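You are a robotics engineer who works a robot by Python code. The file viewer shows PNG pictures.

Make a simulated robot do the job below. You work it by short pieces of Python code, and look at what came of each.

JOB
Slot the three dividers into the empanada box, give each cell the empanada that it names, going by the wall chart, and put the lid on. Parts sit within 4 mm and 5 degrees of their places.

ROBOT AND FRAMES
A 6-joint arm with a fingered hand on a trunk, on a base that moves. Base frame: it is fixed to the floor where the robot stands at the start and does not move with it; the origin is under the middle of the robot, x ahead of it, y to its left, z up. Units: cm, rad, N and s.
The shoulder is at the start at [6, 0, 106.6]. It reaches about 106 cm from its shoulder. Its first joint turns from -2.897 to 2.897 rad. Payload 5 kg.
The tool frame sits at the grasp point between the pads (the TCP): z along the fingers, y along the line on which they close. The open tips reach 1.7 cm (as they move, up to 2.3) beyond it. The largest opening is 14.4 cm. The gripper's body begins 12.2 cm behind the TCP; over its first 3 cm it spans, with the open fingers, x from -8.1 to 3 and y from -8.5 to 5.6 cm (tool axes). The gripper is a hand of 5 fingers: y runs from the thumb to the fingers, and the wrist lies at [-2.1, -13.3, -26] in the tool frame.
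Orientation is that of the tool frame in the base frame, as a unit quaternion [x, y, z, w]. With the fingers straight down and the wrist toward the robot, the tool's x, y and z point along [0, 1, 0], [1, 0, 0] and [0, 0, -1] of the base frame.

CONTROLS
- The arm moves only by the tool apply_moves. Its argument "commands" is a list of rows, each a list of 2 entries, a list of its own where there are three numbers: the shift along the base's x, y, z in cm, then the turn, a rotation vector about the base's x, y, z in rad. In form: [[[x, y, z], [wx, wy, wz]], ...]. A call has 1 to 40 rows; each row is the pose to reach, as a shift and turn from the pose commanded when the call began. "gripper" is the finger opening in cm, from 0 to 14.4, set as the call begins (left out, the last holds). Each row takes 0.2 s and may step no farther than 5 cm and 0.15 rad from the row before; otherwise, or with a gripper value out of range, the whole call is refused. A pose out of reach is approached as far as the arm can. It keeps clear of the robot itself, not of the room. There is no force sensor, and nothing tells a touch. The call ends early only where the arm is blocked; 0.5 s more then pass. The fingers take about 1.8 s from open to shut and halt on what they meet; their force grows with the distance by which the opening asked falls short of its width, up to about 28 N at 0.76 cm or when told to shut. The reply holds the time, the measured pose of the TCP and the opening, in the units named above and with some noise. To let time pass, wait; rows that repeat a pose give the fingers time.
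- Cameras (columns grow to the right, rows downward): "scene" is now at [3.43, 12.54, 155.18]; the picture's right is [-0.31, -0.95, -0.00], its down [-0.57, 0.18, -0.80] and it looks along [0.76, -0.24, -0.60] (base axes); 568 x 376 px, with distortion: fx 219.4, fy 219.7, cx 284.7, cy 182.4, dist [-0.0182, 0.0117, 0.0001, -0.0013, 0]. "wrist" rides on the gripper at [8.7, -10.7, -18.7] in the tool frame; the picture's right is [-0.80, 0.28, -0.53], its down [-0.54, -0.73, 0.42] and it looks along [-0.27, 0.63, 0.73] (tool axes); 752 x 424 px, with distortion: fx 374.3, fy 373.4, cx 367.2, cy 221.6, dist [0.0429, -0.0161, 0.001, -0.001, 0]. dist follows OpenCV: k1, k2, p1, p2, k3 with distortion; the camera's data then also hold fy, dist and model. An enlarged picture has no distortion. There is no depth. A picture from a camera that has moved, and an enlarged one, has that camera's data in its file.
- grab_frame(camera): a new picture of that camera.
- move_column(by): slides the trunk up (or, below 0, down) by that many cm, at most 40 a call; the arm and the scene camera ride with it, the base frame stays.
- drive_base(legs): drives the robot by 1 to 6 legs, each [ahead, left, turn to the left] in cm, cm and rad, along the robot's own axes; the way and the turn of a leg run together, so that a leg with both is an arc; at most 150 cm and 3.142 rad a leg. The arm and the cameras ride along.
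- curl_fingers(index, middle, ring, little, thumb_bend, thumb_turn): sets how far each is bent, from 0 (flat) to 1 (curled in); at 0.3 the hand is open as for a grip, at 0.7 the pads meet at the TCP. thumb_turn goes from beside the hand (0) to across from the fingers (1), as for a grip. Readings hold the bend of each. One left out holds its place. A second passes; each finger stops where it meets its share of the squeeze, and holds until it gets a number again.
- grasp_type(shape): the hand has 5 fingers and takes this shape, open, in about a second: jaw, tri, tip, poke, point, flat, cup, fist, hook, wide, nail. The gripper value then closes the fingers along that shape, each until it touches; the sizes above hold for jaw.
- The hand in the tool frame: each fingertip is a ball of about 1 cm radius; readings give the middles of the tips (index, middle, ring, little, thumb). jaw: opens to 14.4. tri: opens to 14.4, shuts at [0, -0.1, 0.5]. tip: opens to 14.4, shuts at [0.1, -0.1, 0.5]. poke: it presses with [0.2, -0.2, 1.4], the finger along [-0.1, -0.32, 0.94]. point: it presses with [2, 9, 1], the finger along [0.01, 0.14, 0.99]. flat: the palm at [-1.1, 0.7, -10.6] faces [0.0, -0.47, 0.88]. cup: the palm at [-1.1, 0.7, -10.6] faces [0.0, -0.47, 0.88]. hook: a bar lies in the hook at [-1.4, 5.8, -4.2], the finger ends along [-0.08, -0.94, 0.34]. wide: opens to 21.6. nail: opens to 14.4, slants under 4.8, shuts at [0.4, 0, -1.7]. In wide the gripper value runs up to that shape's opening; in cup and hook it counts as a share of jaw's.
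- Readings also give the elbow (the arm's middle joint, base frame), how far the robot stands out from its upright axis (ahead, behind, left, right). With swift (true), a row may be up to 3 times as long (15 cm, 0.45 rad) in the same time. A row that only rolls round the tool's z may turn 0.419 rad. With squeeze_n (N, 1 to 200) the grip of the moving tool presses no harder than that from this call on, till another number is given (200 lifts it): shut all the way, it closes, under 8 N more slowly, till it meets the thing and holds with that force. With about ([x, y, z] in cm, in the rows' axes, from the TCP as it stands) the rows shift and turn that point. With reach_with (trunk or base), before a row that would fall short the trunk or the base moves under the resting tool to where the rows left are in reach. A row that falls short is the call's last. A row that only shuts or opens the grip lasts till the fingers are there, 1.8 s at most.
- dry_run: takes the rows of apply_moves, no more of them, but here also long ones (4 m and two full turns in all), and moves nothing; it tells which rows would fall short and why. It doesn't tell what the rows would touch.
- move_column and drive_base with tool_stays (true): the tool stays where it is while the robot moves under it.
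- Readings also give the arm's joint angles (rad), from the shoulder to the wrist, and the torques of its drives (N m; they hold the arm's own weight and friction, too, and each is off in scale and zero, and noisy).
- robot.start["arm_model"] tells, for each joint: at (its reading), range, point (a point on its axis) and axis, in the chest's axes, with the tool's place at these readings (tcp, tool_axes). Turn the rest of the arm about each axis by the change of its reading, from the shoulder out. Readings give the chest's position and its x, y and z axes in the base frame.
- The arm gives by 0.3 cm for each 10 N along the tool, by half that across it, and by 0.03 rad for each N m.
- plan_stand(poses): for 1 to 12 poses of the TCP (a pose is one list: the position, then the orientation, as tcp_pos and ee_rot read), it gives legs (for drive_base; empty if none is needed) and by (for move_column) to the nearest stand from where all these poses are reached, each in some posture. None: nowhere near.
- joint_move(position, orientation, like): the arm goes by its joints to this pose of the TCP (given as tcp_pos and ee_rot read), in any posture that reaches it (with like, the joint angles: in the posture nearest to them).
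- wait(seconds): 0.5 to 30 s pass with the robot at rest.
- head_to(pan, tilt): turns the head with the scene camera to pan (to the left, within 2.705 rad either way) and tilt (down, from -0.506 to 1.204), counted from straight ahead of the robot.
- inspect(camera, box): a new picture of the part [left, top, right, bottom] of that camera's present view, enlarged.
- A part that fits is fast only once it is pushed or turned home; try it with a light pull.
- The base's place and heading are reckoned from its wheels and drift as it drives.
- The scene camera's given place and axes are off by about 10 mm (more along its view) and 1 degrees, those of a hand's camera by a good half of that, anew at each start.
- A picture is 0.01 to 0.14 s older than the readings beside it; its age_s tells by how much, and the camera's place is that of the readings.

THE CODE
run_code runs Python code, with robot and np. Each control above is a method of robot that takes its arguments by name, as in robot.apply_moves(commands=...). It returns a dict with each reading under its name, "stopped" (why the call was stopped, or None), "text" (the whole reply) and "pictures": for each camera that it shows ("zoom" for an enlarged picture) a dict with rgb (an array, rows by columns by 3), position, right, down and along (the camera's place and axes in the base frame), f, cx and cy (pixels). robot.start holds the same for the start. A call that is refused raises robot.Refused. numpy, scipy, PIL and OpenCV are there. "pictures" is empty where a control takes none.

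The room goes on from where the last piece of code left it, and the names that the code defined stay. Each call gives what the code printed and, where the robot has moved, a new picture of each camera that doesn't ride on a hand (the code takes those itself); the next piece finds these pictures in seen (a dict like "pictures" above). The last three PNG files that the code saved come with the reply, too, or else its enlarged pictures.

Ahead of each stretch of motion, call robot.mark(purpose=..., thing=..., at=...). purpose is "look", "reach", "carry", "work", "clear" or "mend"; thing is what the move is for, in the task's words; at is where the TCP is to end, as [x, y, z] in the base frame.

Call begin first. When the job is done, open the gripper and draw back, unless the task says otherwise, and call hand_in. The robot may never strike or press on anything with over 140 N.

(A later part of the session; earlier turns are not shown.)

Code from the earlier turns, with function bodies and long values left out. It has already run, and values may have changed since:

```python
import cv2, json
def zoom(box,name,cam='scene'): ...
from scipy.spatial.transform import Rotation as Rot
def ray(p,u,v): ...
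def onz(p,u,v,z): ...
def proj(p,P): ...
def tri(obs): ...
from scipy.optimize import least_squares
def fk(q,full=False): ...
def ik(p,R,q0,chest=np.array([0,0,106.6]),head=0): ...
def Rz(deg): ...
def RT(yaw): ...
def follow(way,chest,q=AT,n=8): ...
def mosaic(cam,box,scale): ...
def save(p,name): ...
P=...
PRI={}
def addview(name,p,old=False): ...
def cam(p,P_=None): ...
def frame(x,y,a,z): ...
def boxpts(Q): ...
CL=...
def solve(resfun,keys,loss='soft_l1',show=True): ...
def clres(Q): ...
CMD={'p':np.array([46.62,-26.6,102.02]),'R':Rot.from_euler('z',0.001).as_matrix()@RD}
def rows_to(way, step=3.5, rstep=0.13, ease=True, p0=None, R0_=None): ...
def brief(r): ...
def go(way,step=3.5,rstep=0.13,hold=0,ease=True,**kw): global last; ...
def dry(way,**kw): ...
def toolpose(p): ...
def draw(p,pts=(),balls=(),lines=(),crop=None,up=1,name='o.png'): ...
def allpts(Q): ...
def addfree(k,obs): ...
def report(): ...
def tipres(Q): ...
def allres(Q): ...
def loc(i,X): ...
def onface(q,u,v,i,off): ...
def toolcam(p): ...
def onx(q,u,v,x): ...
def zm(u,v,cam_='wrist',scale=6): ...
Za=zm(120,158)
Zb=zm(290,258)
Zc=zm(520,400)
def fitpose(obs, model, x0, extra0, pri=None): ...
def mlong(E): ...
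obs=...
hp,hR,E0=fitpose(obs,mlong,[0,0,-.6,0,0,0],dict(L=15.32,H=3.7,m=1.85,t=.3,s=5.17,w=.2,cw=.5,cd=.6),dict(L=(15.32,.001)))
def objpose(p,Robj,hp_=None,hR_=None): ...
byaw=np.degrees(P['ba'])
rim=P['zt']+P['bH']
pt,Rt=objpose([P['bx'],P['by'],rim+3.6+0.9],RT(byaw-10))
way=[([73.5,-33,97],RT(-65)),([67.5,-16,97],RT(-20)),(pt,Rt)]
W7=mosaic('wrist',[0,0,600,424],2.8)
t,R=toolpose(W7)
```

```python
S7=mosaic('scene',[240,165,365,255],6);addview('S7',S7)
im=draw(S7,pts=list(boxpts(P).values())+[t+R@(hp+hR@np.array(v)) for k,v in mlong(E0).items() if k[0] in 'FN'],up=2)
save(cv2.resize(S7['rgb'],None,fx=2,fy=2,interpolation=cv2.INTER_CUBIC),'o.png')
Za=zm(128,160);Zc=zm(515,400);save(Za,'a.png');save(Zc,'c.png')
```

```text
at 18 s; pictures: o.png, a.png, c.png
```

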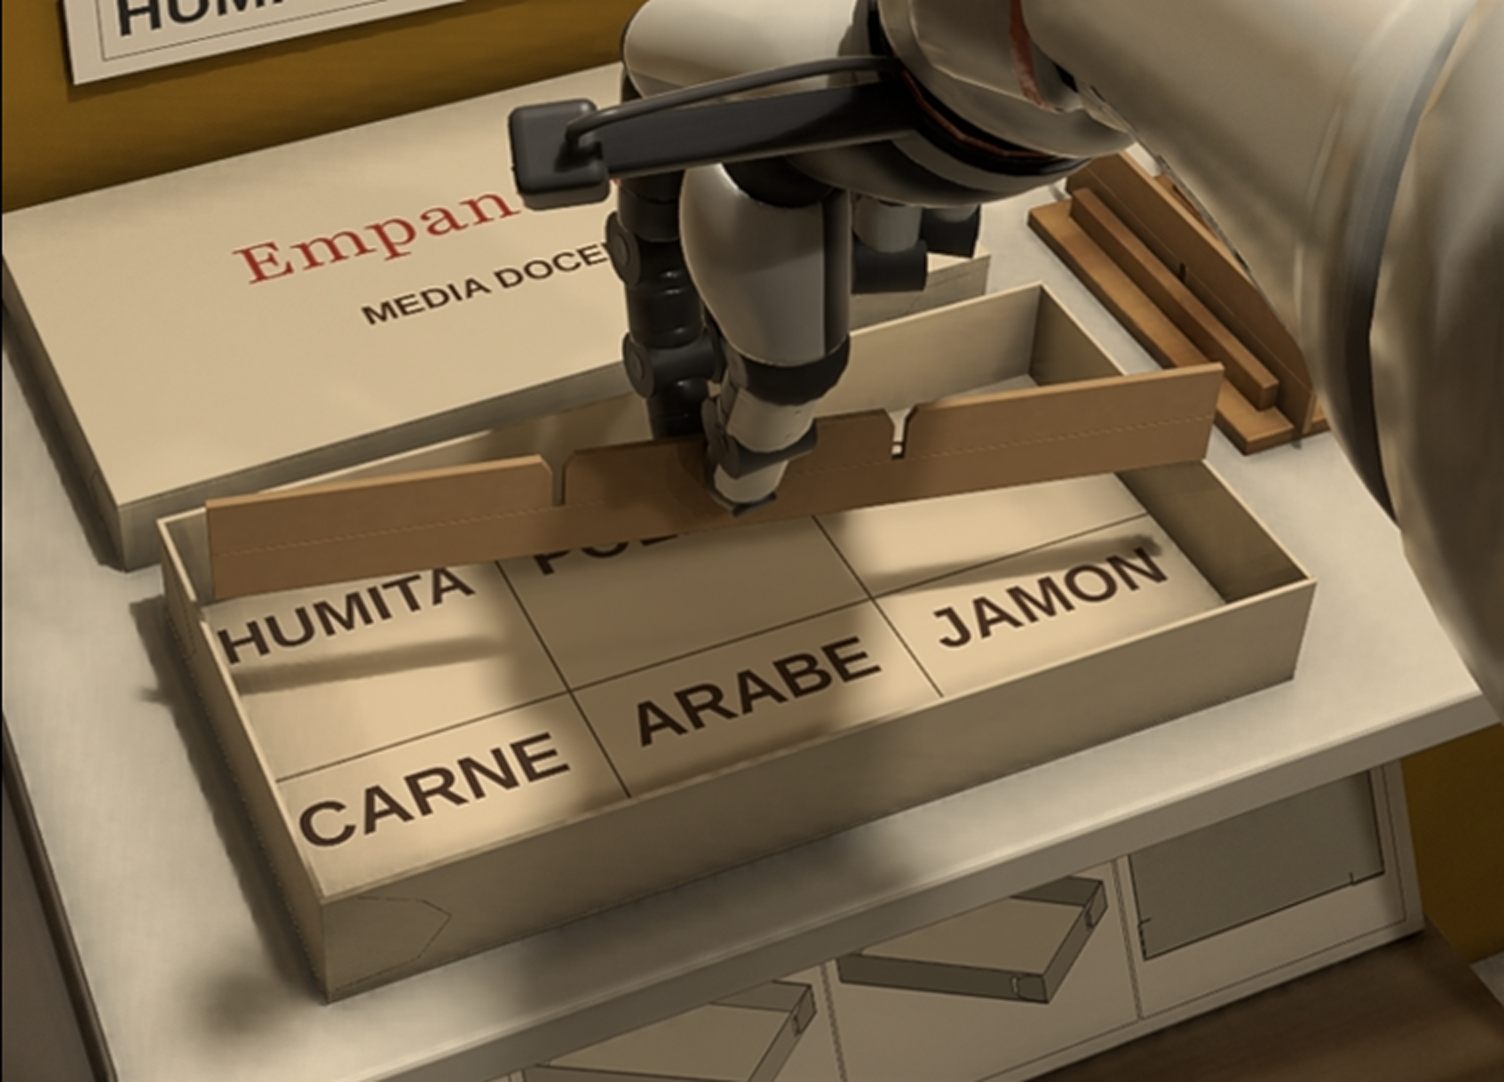

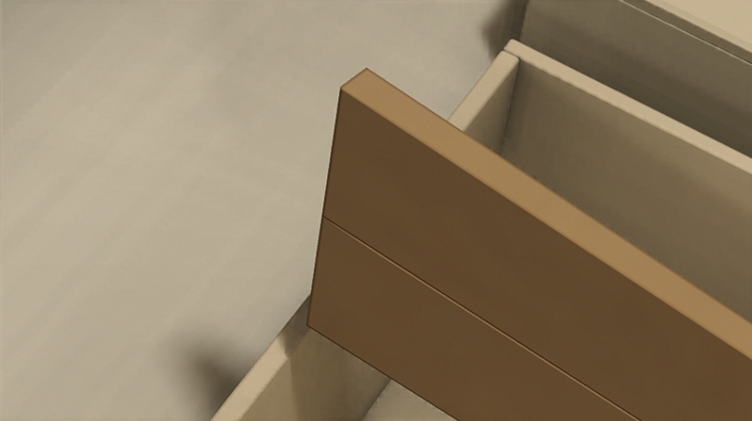

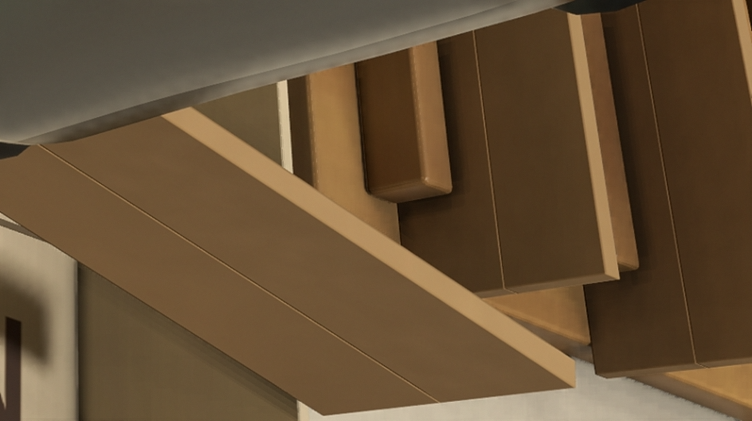

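```python
OBS=[]   # (pic,key,uv,sigma)
def up2(u,v,up=2): return ((u+.5)/up-.5,(v+.5)/up-.5)
Za['name']='W7';Zc['name']='W7'
CL['W7']=dict(FL=(405,365),eL=(212,708),c1=(657,873),c2=(1001,997),lNL=(418,321),lFL=(632,34),d1N=(1524,1107),d2N=(1623,1144))
CL['S7']={k:up2(*v) for k,v in dict(NL=(320,900),FL=(157,520),FR=(1044,284),NR=(1317,582),NLb=(328,1001),NRb=(1293,678),c1=(570,690),c2=(872,597),eR=(1147,515),lNL=(117,506),lNR=(990,254),lNLb=(126,568),rackFL=(1029,212)).items()}
def heldpts(Q,pre,model):
    R=Rot.from_rotvec([Q[pre+'a'],Q[pre+'b'],Q[pre+'c']]).as_matrix()@HELD[pre][1];p=np.array([Q[pre+'x'],Q[pre+'y'],Q[pre+'z']])
    return p,R
HELD={}
def addheld(pre,p,R,model):
    HELD[pre]=(model,R)
    for k,v in zip('xyzabc',[*p,0,0,0]):P[pre+k]=float(v)
def mlongQ(Q):
    M=mlong(dict(L=Q['dL'],H=Q['dH'],m=Q['dm'],t=.3,s=Q['ds'],w=.19,cw=.5,cd=.5))
    M['sA']=(Q['ds'],-.15,Q['dm']);M['sB']=(-Q['ds'],-.15,Q['dm']);return M
P['dm']=1.85;P['ds']=5.15;PRI['dH']=(3.62,.02);PRI['dm']=(1.85,.02);PRI['ds']=(5.14,.03)
t,R=toolpose(W7);addheld('h7',t+R@hp,R@hR,mlongQ)
for p,k,uv in [(Za,'Ft',(340.5,89)),(Za,'Ft2',(366.5,68)),(Za,'Fm',(323,215.5)),(Za,'Fb',(306.5,325)),(Zc,'Nt',(575,387)),(Zc,'Nt2',(575,359.5)),(Zc,'Nm',(441,402.5)),(Zc,'Nb',(324,415))]: OBS.append((p,'h7'+k,uv,1.2))
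for k,uv in dict(Ft=(207,507),Ft2=(206,501),Fb=(215,599),Nt=(1223,371),Nb=(1204,459),sA=(559,505),sB=(897,458)).items(): OBS.append((S7,'h7'+k,up2(*uv),.7))
OBS.append((Za,'FL',(511,38.5),1.5))
def everypts(Q):
    A=allpts(Q)
    for pre,(model,_) in HELD.items():
        p,R=heldpts(Q,pre,model)
        for k,v in model(Q).items(): A[pre+k]=p+R@np.array(v)
    return A
def obsres(Q,obs=None,A=None):
    A=A or everypts(Q);r=[];cs={}
    for p,k,uv,sg in (OBS if obs is None else obs):
        if id(p) not in cs: cs[id(p)]=cam(p,Q)
        r.append((proj(cs[id(p)],A[k])[0]-uv)/sg)
    return np.concatenate(r)
def allres(Q): return np.r_[clres(Q),tipres(Q),obsres(Q)]
s=solve(allres,[k for k in P if k!='dt']);report();print(obsres(P).round(1))
def inbox(X): return Rot.from_euler('z',-P['ba']).as_matrix()@(np.array(X)-[P['bx'],P['by'],P['zt']])
A=everypts(P)
for k in('Ft','Fb','Nt','Nb'):print(k,inbox(A['h7'+k]))
p,Rr=heldpts(P,'h7',None);print(inbox(p),np.degrees(Rot.from_matrix(Rr@RT(np.degrees(P['ba'])-10).T).as_rotvec()))
```

```text
rms 0.8896706229263744 zt 86.393±0.153; bx 65.906±0.091; by -10.656±0.090; ba 0.087±0.003; bL 15.532±0.037; bW 7.769±0.023; bH 4.044±0.030; bt 0.180±0.013; bf 0.106±0.029; bd 5.169±0.016; lx 84.614±0.121; ly -8.469±0.129; la 0.113±0.003; lL 15.922±0.040; lW 8.186±0.034; lH 2.785±0.044; d0x 76.914±0.070; d0y -40.856±0.091; d0a 0.090±0.003; d1x 76.070±0.065; d1y -31.841±0.092; d1a 0.094±0.004; d2x 76.458±0.064; d2y -36.374±0.091; d2a 0.092±0.004; dL 15.260±0.040; dS 7.467±0.024; dH 3.588±0.015; dz 0.776±0.051; ox -0.245±0.110; oy 0.032±0.116; oa 0.001±0.002; w0 -0.151±0.069; w1 0.217±0.075; w2 0.230±0.172; w3 0.004±0.002; w4 0.003±0.002; w5 0.002±0.002; s0 0.640±0.212; s1 -0.436±0.152; s2 -0.429±0.260; s3 0.007±0.002; s4 -0.005±0.003; s5 -0.006±0.002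; chartx 96.475±0.121; charty -41.599±0.150; chartz 6.927±0.086; tFRx 97.060±0.130; tFRy -47.457±0.160; tFRz -0.089±0.084; rackFLx 83.010±0.129; rackFLy -29.270±0.119; rackFLz 0.500±0.104; dm 1.829±0.013; ds 5.145±0.022; h7x 66.132±0.088; h7y -10.589±0.090; h7z 94.941±0.147; h7a 0.009±0.002; h7b 0.008±0.004; h7c -0.005±0.003
S0 [ 0.01 -0.02 -0.01  0.11  0.06  0.07] d0N(-0,-2) d1N(2,-2) d2Nb(-0,3)
W0 [-0.03  0.02 -0.01  0.1  -0.03 -0.07] FL(-3,-1) d0Nb(-0,-4)
S1 [-0.   -0.03  0.01 -0.01 -0.05 -0.17] d1N(-0,-2) tFR(-2,0)
W1 [-0.02  0.1   0.07  0.04  0.11 -0.03] FR(2,2) eL(-0,-2)
W2 [ 0.1   0.02 -0.05 -0.28 -0.05 -0.5 ] FR(-0,-2) d1Nb(-3,1) d2N(2,-1) d1Fb(-2,3) lNRb(1,-2)
W3 [ 0.02 -0.02 -0.03 -0.01  0.09  0.03] 
S2 [ 0.01 -0.02 -0.02  0.   -0.02  0.  ] 
W7 [-0.03 -0.02  0.03  0.04 -0.09  0.08] d2N(-8,1)
S7 [-0.    0.02  0.   -0.02 -0.    0.02] 
[ 0.1 -0.8  0.2  0.6 -0.6  0.5  0.2 -0.5  0.2 -0.1 -0.5  0.4  0.4 -0.6  0.4 -0.1  0.2  0.   0.  -0.8  0.2  0.1  0.4 -0.3  0.4  0.9 -0.1  1.4 -0.3  1.8 -0.5
  1.5]
Ft [ 2.82 15.09  8.69]
Fb [ 2.81 15.12  5.1 ]
Nt [ -2.66 -14.94   8.41]
Nb [ -2.67 -14.9    4.82]
[0.23 0.05 8.55] [ 0.54  0.3  -0.34]
at 18 s; pictures: none, as the robot has not moved
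```

```python
def sethold(p,Rr):
    global hp,hR
    hp=CMD['R'].T@(p-CMD['p']);hR=CMD['R'].T@Rr;print('hold',hp,np.degrees(Rot.from_matrix(hR).as_rotvec()))
sethold(p,Rr)
byaw=np.degrees(P['ba'])
def bp(u,v,w): return frame(P['bx'],P['by'],P['ba'],P['zt'])(u,v,w)
H=3.6
way=[(*objpose(bp(0,0,4.5+H),RT(byaw-10)),0.6),(*objpose(bp(0,0,2.9+H),RT(byaw-10)),0.8),(*objpose(bp(0,0,1.6+H),RT(byaw)),0.4),(*objpose(bp(0,0,0.55+H),RT(byaw)),0.5)]
r=go(way,rstep=0.06)
W8=mosaic('wrist',[0,0,600,424],2.8);addview('W8',W8)
S8=mosaic('scene',[240,165,365,255],6);addview('S8',S8)
save(W8,'a.png');save(cv2.resize(S8['rgb'],None,fx=2,fy=2,interpolation=cv2.INTER_CUBIC),'o.png')
```

```text
hold [ 0.11  0.1  -0.35] [ 2.45 -0.48  2.48]
t 20.0 stop None tcp [65.78, -10.68, 90.05] cmd [ 65.83 -10.77  90.19] rot err [-0.002, 0.003, -0.001] w 0.0 
  q [0.394, -0.073, 0.0, 2.155, 0.506, 0.632, -1.171] tau [0.08, -18.56, 1.44, -17.58, 1.39, -0.7, 0.26] chest [9.69, 0.01, 96.53] 
  tips [[1.24, 0.88, 0.52], [-1.28, 0.77, 0.58], [-3.41, -0.62, -9.25], [-5.35, -0.79, -10.03], [0.02, -1.02, 0.37]] bend [0.7, 0.7, 1.0, 1.0, 0.7, 1.0]
at 20 s; pictures: scene, a.png, o.png
```

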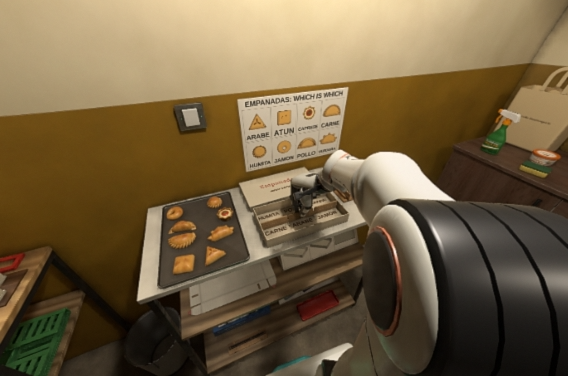

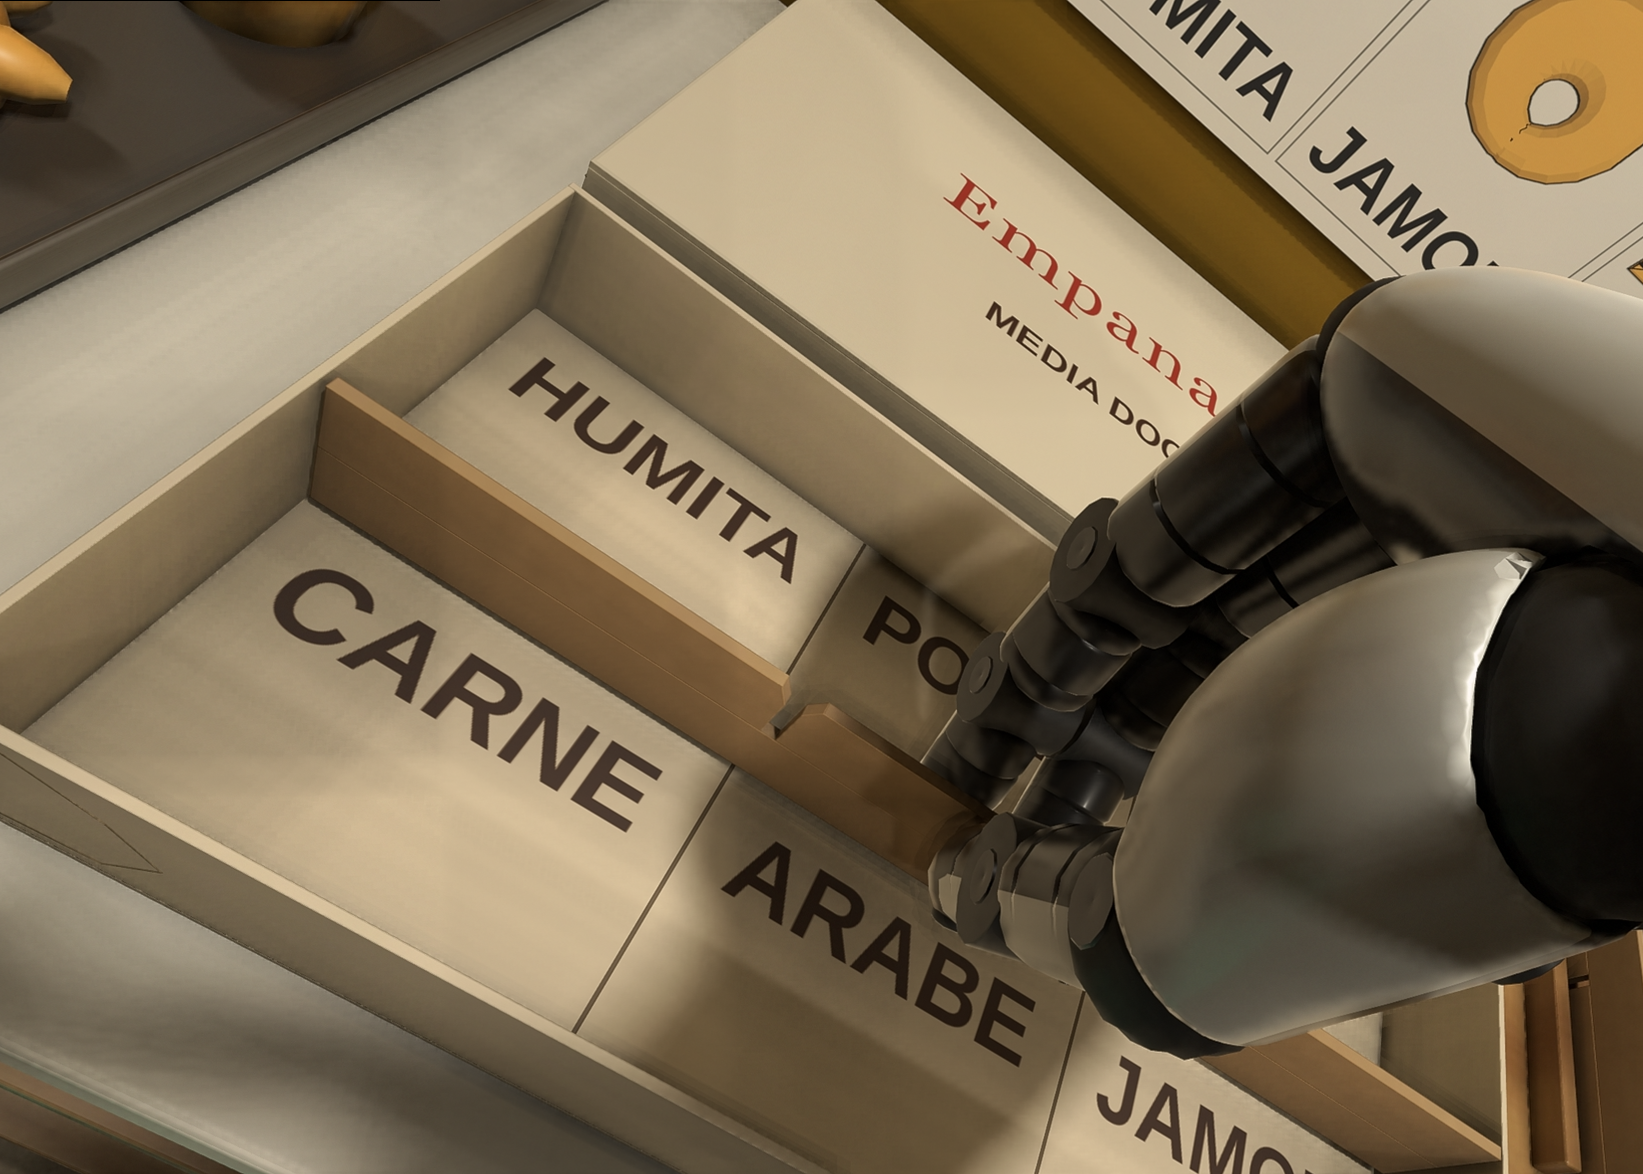

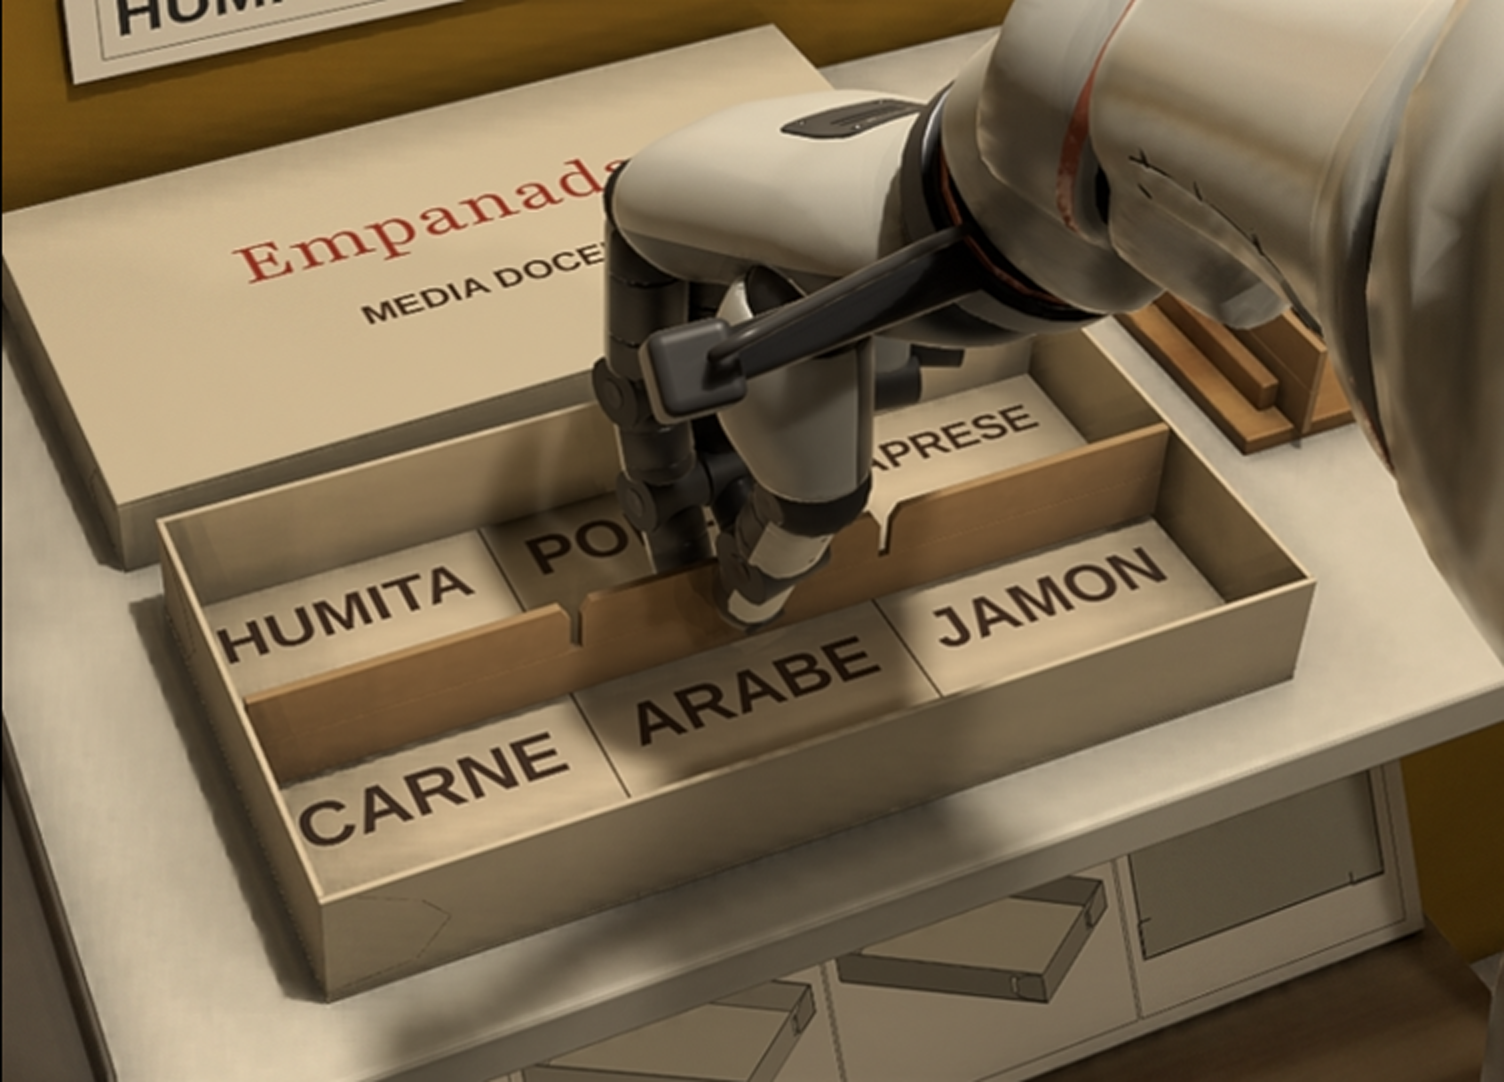

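```python
Za8=zm(128,160);Zc8=zm(515,400);Za8['name']='W8';Zc8['name']='W8';save(Za8,'a.png');save(Zc8,'c.png')
print(Za8['cx'],Za['cx'],Zc8['cx'],Zc['cx'])
```

```text
1783.0 1783.0 -496.9 -496.9
at 20 s; pictures: a.png, c.png
```

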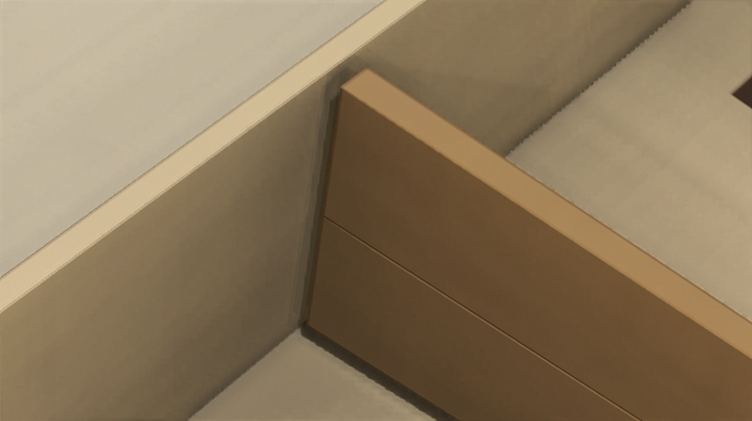

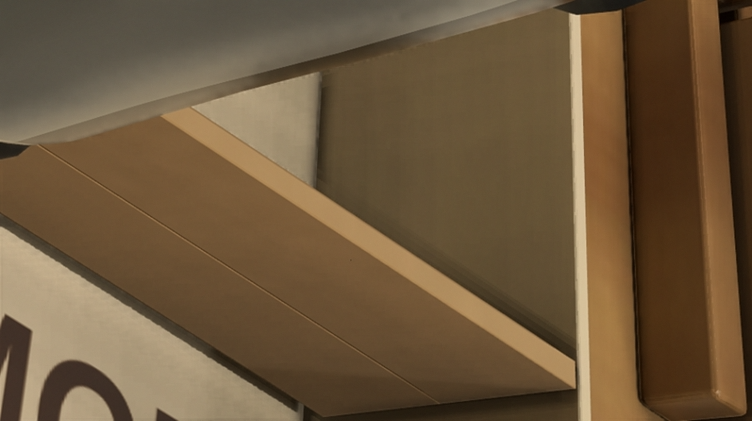

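```python
CL['W7'].pop('d2N')
CL['W8']=dict(FL=(574,183),FLi=(539,309),e1=(865,544),lNL=(592,161))
CL['S8']={k:up2(*v) for k,v in dict(NL=(320,900),FL=(157,520),NR=(1317,582),NLb=(328,1001),NRb=(1293,678),lNL=(117,506),lFR=(774,25),lNLb=(126,568),e1=(480,528),FRi=(1029,373)).items()}
t,R=toolpose(W8);addheld('h8',CMD['p']+CMD['R']@hp,CMD['R']@hR,mlongQ)
for p,k,uv in [(Za8,'Ft',(341.5,89)),(Za8,'Ft2',(367.5,68)),(Za8,'Fm',(324,215.5)),(Za8,'Fb',(307.5,325)),(Zc8,'Nt',(575,388)),(Zc8,'Nt2',(575,360)),(Zc8,'Nm',(441,403.5)),(Zc8,'Nb',(324,416))]: OBS.append((p,'h8'+k,uv,1.2))
for k,uv in dict(Ft=(247,702),Nt=(1169,430),Nb=(1154,514),sA=(576,645),sB=(883,555)).items(): OBS.append((S8,'h8'+k,up2(*uv),.7))
# points on box lines: (pic, line name, uv)
LOBS=[(Za8,'Lo',(0,279),1.2),(Za8,'Lo',(385,0),1.2),(Za8,'Li',(0,314),1.2),(Za8,'Li',(428,0),1.2),(Za8,'Lf',(187,420),2.5),(Za8,'Lf',(690,2),2.5),
(Zc8,'Ri',(569,20),1.2),(Zc8,'Ri',(579,420),1.2),(Zc8,'Ro',(580,20),1.2),(Zc8,'Ro',(591,420),1.2),(Zc8,'Rf',(320,100),2.5),
(W8,'No',(0,742),1),(W8,'Ni',(22,738),1),(W8,'Ni',(575,1031),1),(W8,'l1',(730,767),1),(W8,'l1',(575,1031),1),(W8,'l2',(1083,992),1),(W8,'l2',(1055,1173),1),(W8,'Fo',(1058,545),1)]
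def boxlines(Q):
    F=frame(Q['bx'],Q['by'],Q['ba'],Q['zt']);L,W,H,t,f,d=[Q[k] for k in('bL','bW','bH','bt','bf','bd')]
    o={}
    for n,v,z in(('Lo',L,H),('Li',L-t,H),('Lf',L-t,f),('Ro',-L,H),('Ri',-L+t,H),('Rf',-L+t,f),('l1',d,f),('l2',-d,f)):o[n]=[F(-W,v,z),F(W,v,z)]
    for n,u,z in(('Fo',W,H),('Fi',W-t,H),('Ff',W-t,f),('No',-W,H),('Ni',-W+t,H),('Nf',-W+t,f),('l0',0,f)):o[n]=[F(u,-L,z),F(u,L,z)]
    return o
def lineres(Q,obs=None):
    B=boxlines(Q);r=[];cs={}
    for p,k,uv,sg in (LOBS if obs is None else obs):
        if id(p) not in cs: cs[id(p)]=cam(p,Q)
        a,b=proj(cs[id(p)],B[k]);d=(b-a)/np.linalg.norm(b-a);r.append((d[0]*(uv[1]-a[1])-d[1]*(uv[0]-a[0]))/sg)
    return np.array(r)
def allres(Q): return np.r_[clres(Q),tipres(Q),obsres(Q),lineres(Q)]
s=solve(allres,[k for k in P if k!='dt']);report();print(obsres(P).round(1));print(lineres(P).round(1))
A=everypts(P)
for k in('Ft','Fb','Nt','Nb'):print(k,inbox(A['h8'+k]))
p,Rr=heldpts(P,'h8',None);print(inbox(p),np.degrees(Rot.from_matrix(Rr@RT(np.degrees(P['ba'])).T).as_rotvec()))
```

```text
rms 1.0800058361172666 zt 86.454±0.146; bx 65.961±0.083; by -10.691±0.076; ba 0.086±0.003; bL 15.505±0.034; bW 7.763±0.020; bH 4.055±0.027; bt 0.193±0.006; bf 0.114±0.026; bd 5.167±0.014; lx 84.647±0.110; ly -8.534±0.115; la 0.112±0.003; lL 15.889±0.037; lW 8.169±0.031; lH 2.783±0.038; d0x 76.917±0.067; d0y -40.855±0.085; d0a 0.089±0.003; d1x 76.095±0.062; d1y -31.864±0.084; d1a 0.093±0.004; d2x 76.461±0.061; d2y -36.360±0.084; d2a 0.088±0.004; dL 15.225±0.036; dS 7.460±0.023; dH 3.585±0.013; dz 0.757±0.047; ox -0.184±0.106; oy 0.042±0.115; oa 0.001±0.002; w0 -0.173±0.066; w1 0.186±0.071; w2 0.273±0.158; w3 0.003±0.002; w4 0.003±0.002; w5 0.002±0.002; s0 0.647±0.198; s1 -0.519±0.140; s2 -0.283±0.235; s3 0.007±0.001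; s4 -0.005±0.003; s5 -0.005±0.002; chartx 96.416±0.113; charty -41.599±0.141; chartz 6.920±0.083; tFRx 96.994±0.122; tFRy -47.441±0.151; tFRz -0.085±0.082; rackFLx 83.008±0.126; rackFLy -29.289±0.110; rackFLz 0.506±0.103; dm 1.823±0.010; ds 5.141±0.020; h7x 66.176±0.082; h7y -10.616±0.078; h7z 95.024±0.142; h7a 0.008±0.002; h7b 0.007±0.004; h7c -0.006±0.003; h8x 65.758±0.082; h8y -10.743±0.078; h8z 90.464±0.142; h8a -0.003±0.002; h8b 0.006±0.004; h8c -0.001±0.003
S0 [ 0.01 -0.01 -0.02  0.09  0.08  0.09] d0N(-0,-2) d1N(2,-1) d2Nb(-1,3)
W0 [-0.02 -0.01 -0.01  0.15 -0.07 -0.02] FL(-3,-1) d0Nb(-0,-4)
S1 [-0.   -0.03  0.01  0.   -0.03 -0.14] eR(-2,0) tFR(-2,0)
W1 [0.   0.04 0.08 0.08 0.11 0.03] FR(2,1)
W2 [ 0.12  0.   -0.07 -0.26 -0.12 -0.41] FR(-0,-3) d1N(1,-2) d1Nb(-2,1) d1Fb(-2,3) lNRb(1,-2)
W3 [ 0.02 -0.02 -0.03 -0.01  0.1   0.04] 
S2 [ 0.01 -0.03 -0.01  0.01 -0.01  0.02] 
W7 [ 0.03 -0.05  0.03  0.07  0.02  0.08] 
S7 [-0.    0.01  0.   -0.    0.01  0.01] 
W8 [-0.1   0.05  0.01 -0.03 -0.09 -0.04] FLi(-3,-1)
S8 [-0.    0.01  0.   -0.01 -0.02 -0.01] 
[ 0.1 -0.8  0.2  0.6 -0.6  0.3  0.2 -0.4  0.2 -0.  -0.5  0.5  0.5 -0.6  0.1 -0.2  0.1  0.1  0.  -0.7  0.3  0.1  0.3 -0.7  0.4  0.6 -0.3  1.2 -0.3  1.5 -0.4
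  1.   0.3 -0.9  0.4  0.5 -0.6  0.2  0.  -0.3  0.1 -0.2 -0.6  0.7  0.5 -0.6  0.  -0.1  0.1  0.4  0.5 -0.3  0.2 -0.7  0.5  2.7  0.2  1. ]
[-0.  -1.1  0.  -0.1  0.2 -0.5 -0.2 -0.6  0.6  0.  -0.6  0.2 -2.2  1.8 -1.7  0.1 -2.3 16.   2.1]
Ft [-0.36 15.19  3.98]
Fb [-0.38 15.18  0.39]
Nt [ -0.35 -15.26   4.05]
Nb [ -0.37 -15.27   0.46]
[-0.21 -0.03  4.01] [-0.16  0.34  0.02]
at 20 s; pictures: none, as the robot has not moved
```

```python
LOBS=[o for o in LOBS if o[2]!=(1055,1173)]
sethold(p,Rr);byaw=np.degrees(P['ba'])
r=go([(*objpose(bp(0,0,0.3+3.59),RT(byaw)),0.3),(*objpose(bp(0,0,0.0+3.59),RT(byaw)),0.3)],ease=False)
Za9=zm(128,160);Zc9=zm(515,400);save(Za9,'a.png');save(Zc9,'c.png')
S9=mosaic('scene',[240,165,365,255],6);save(cv2.resize(S9['rgb'],None,fx=2,fy=2,interpolation=cv2.INTER_CUBIC),'o.png')
```

```text
hold [ 0.04 -0.06 -0.28] [ 2.8  -0.61  2.52]
t 20.7 stop None tcp [66.0, -10.79, 89.71] cmd [ 66.04 -10.72  89.77] rot err [0.002, -0.002, -0.001] w 0.0 
  q [0.398, -0.066, 0.0, 2.162, 0.55, 0.618, -1.206] tau [0.12, -17.67, 1.16, -16.41, 1.47, -0.67, 0.3] chest [9.69, 0.01, 96.53] 
  tips [[1.24, 0.88, 0.52], [-1.28, 0.77, 0.58], [-3.41, -0.62, -9.25], [-5.35, -0.79, -10.03], [0.02, -1.02, 0.37]] bend [0.7, 0.7, 1.0, 1.0, 0.7, 1.0]
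at 21 s; pictures: scene, a.png, c.png, o.png
```

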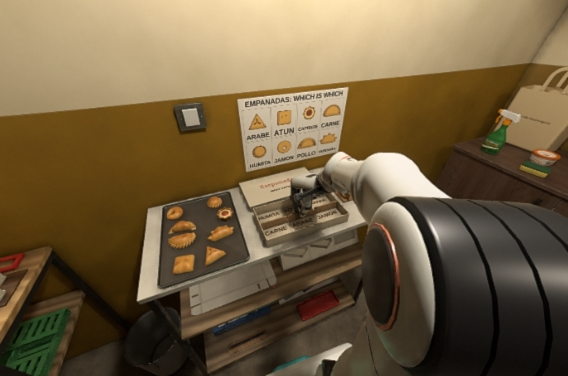

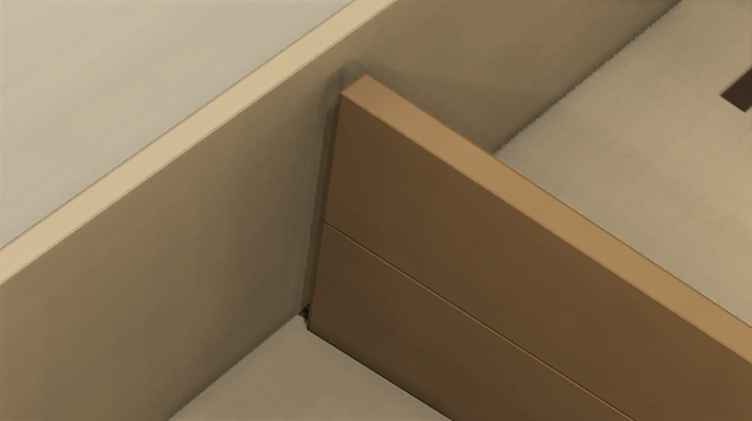

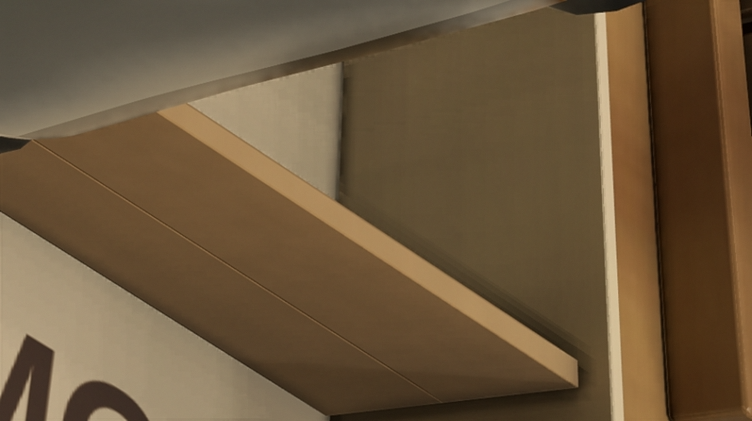

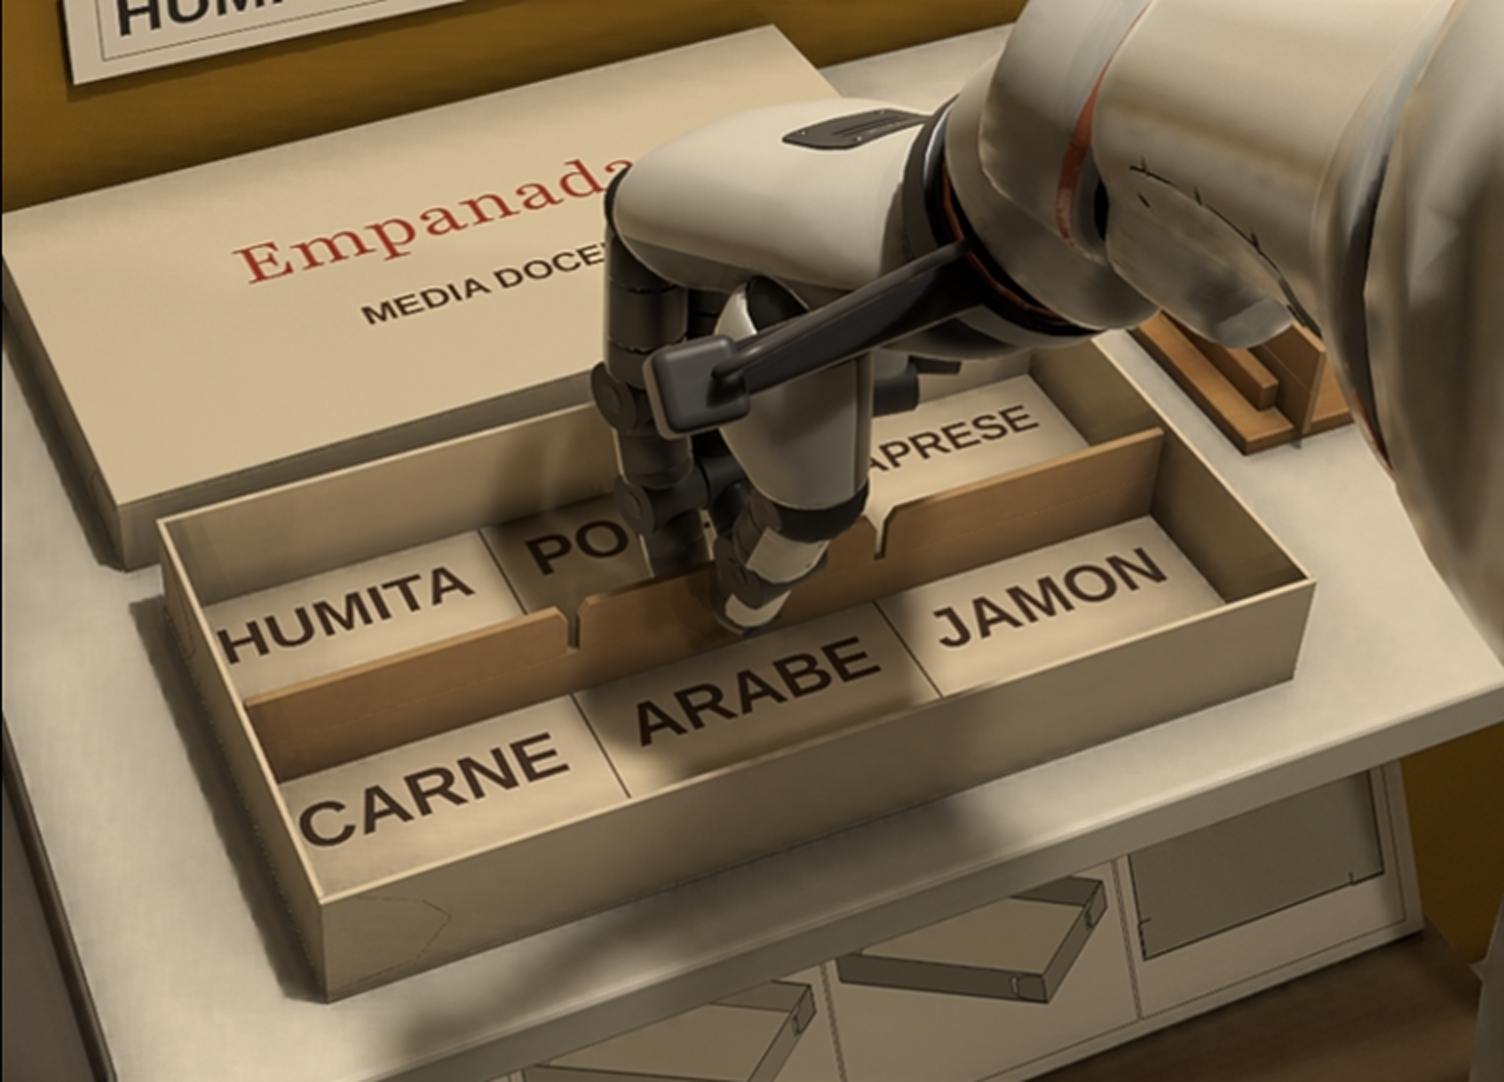

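```python
robot.mark(purpose='clear',thing='long divider',at=[66,-10.7,95])
r=go([(CMD['p'],CMD['R'])],gripper=2.0)
Za9=zm(128,160);Zc9=zm(515,400);save(Za9,'a.png');save(Zc9,'c.png')
S9=mosaic('scene',[240,165,365,255],6);save(cv2.resize(S9['rgb'],None,fx=2,fy=2,interpolation=cv2.INTER_CUBIC),'o.png')
```

```text
t 22.4 stop None tcp [65.99, -10.77, 89.67] cmd [ 66.04 -10.72  89.77] rot err [0.002, -0.002, -0.001] w 1.93 
  q [0.398, -0.066, 0.0, 2.164, 0.55, 0.616, -1.206] tau [0.09, -17.85, 0.83, -17.01, 1.53, -0.72, 0.27] chest [9.69, 0.01, 96.53] 
  tips [[1.3, 1.97, 0.47], [-1.24, 2.0, 0.6], [-3.43, -0.94, -8.05], [-5.18, -1.1, -8.91], [-0.03, -2.1, 0.43]] bend [0.65, 0.64, 0.96, 0.97, 0.65, 1.0]
at 22 s; pictures: scene, a.png, c.png, o.png
```

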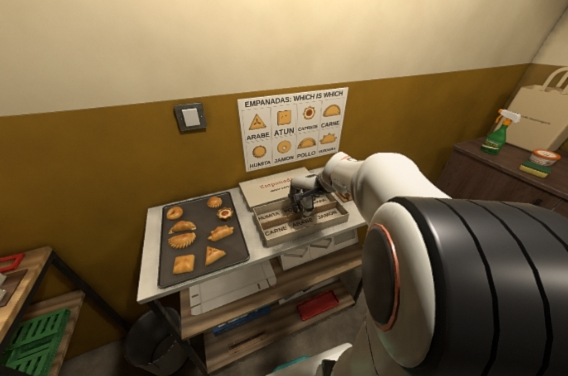

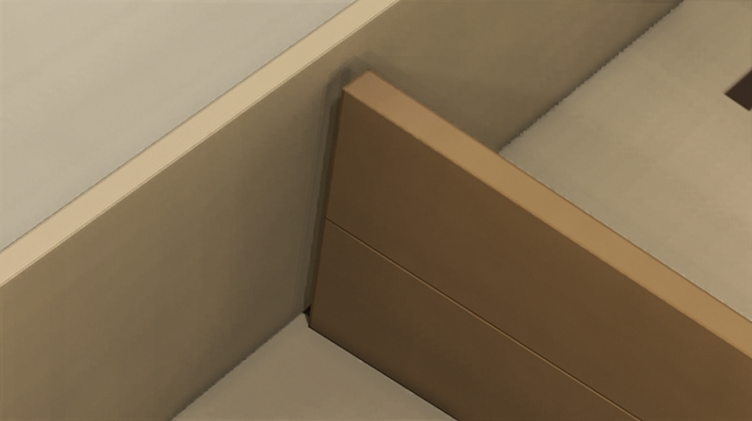

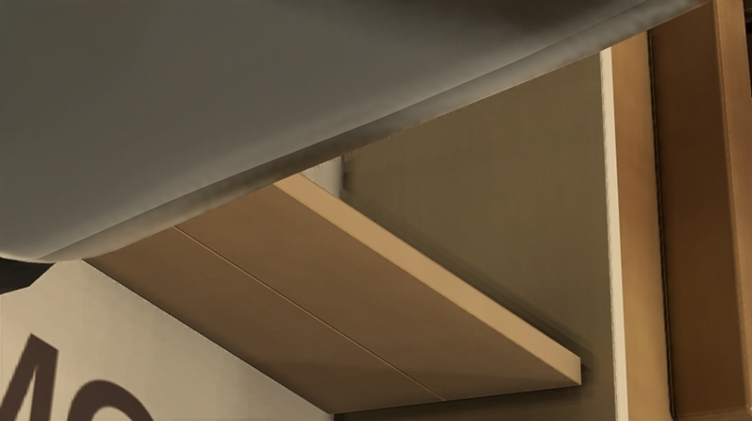

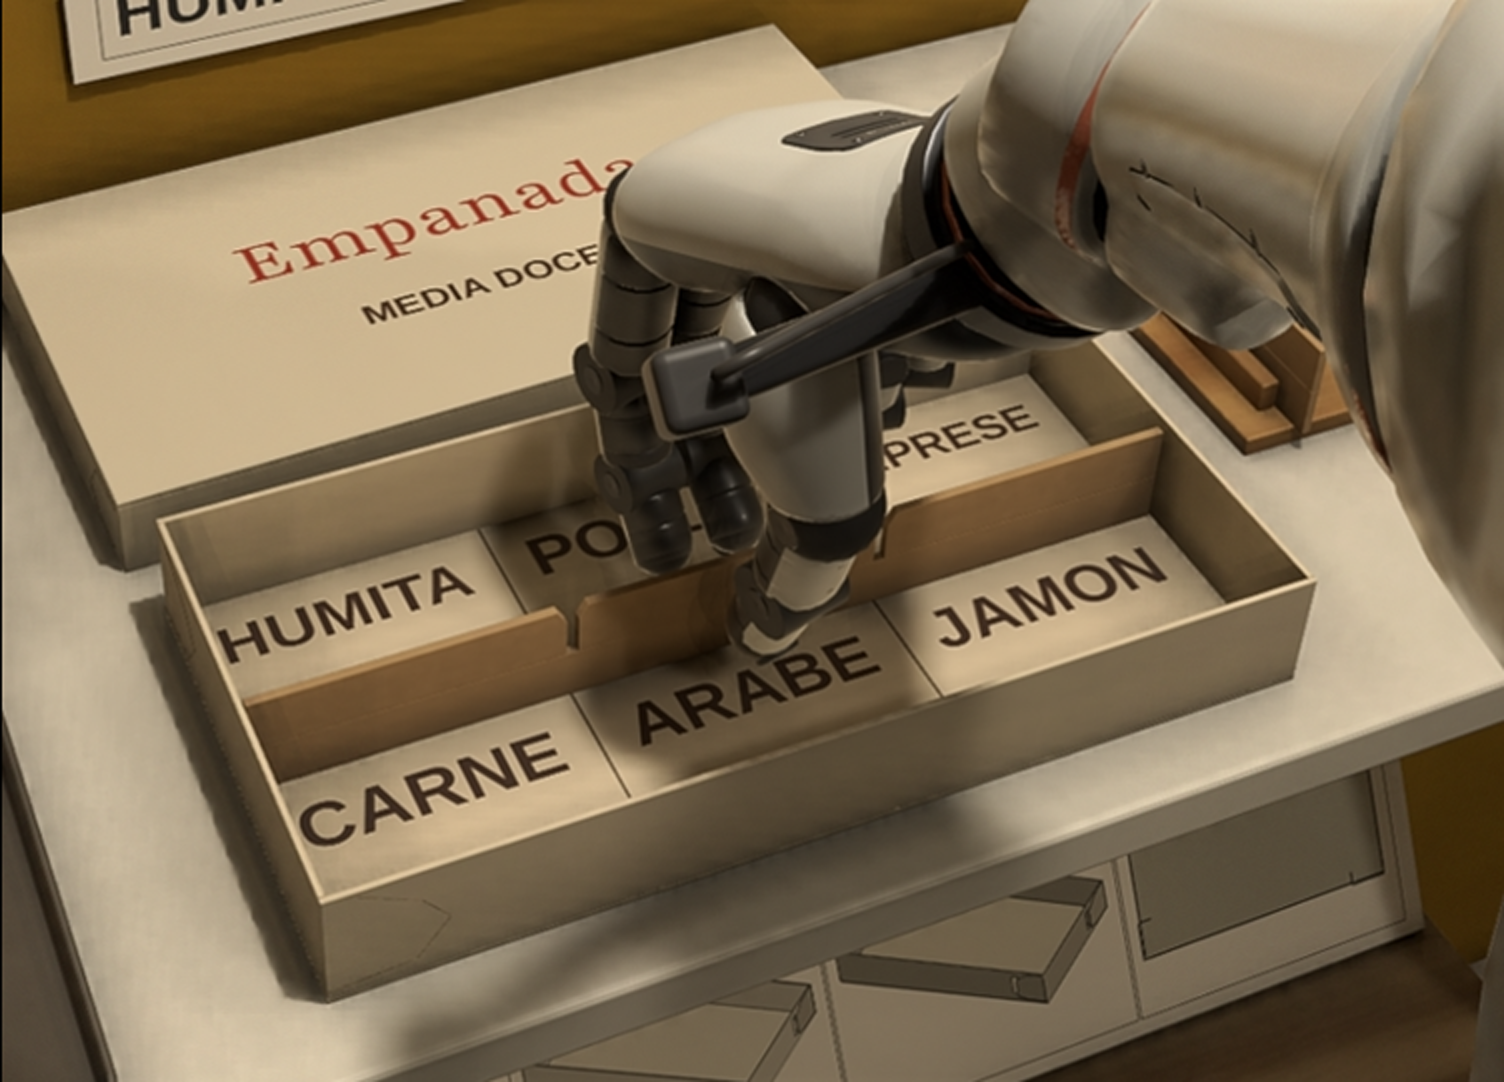

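```python
p=CMD['p'].copy()
def dgrip(i,off=3.3):
    a=P['d%da'%i];return np.array([P['d%dx'%i]-off*np.cos(a),P['d%dy'%i]-off*np.sin(a),90.0]),RT(np.degrees(a)-90)
g,Rg=dgrip(2);print(g)
robot.mark(purpose='reach',thing='short divider',at=g.tolist())
way=[(p+[0,0,3.2],CMD['R'],1.6),(p+[0.5,-3,5.6],RT(-5)),(g+[-0.5,3,5.5],RT(-75)),(g+[0,0,3.4],Rg,2),(g,Rg,1.3)]
r=go(way,gripper=1.7)
W10=mosaic('wrist',[0,100,560,424],3);addview('W10',W10)
draw(W10,pts=list(allpts(P).values()));
```

```text
[ 73.17 -36.65  90.  ]
t 27.4 stop None tcp [73.19, -36.58, 90.06] cmd [ 73.17 -36.65  90.  ] rot err [0.002, -0.002, 0.002] w 1.77 
  q [0.412, 0.454, 0.0, 1.47, -0.998, 1.162, 1.072] tau [0.33, -28.72, 1.14, -17.7, -1.75, -0.94, 0.22] chest [9.74, -0.04, 96.63] 
  tips [[1.32, 1.97, 0.54], [-1.35, 1.8, 0.6], [-3.51, -1.02, -7.75], [-5.14, -1.22, -8.81], [0.0, -2.02, 0.45]] bend [0.65, 0.65, 0.95, 0.96, 0.65, 1.0]
at 27 s; pictures: scene, o.png
```

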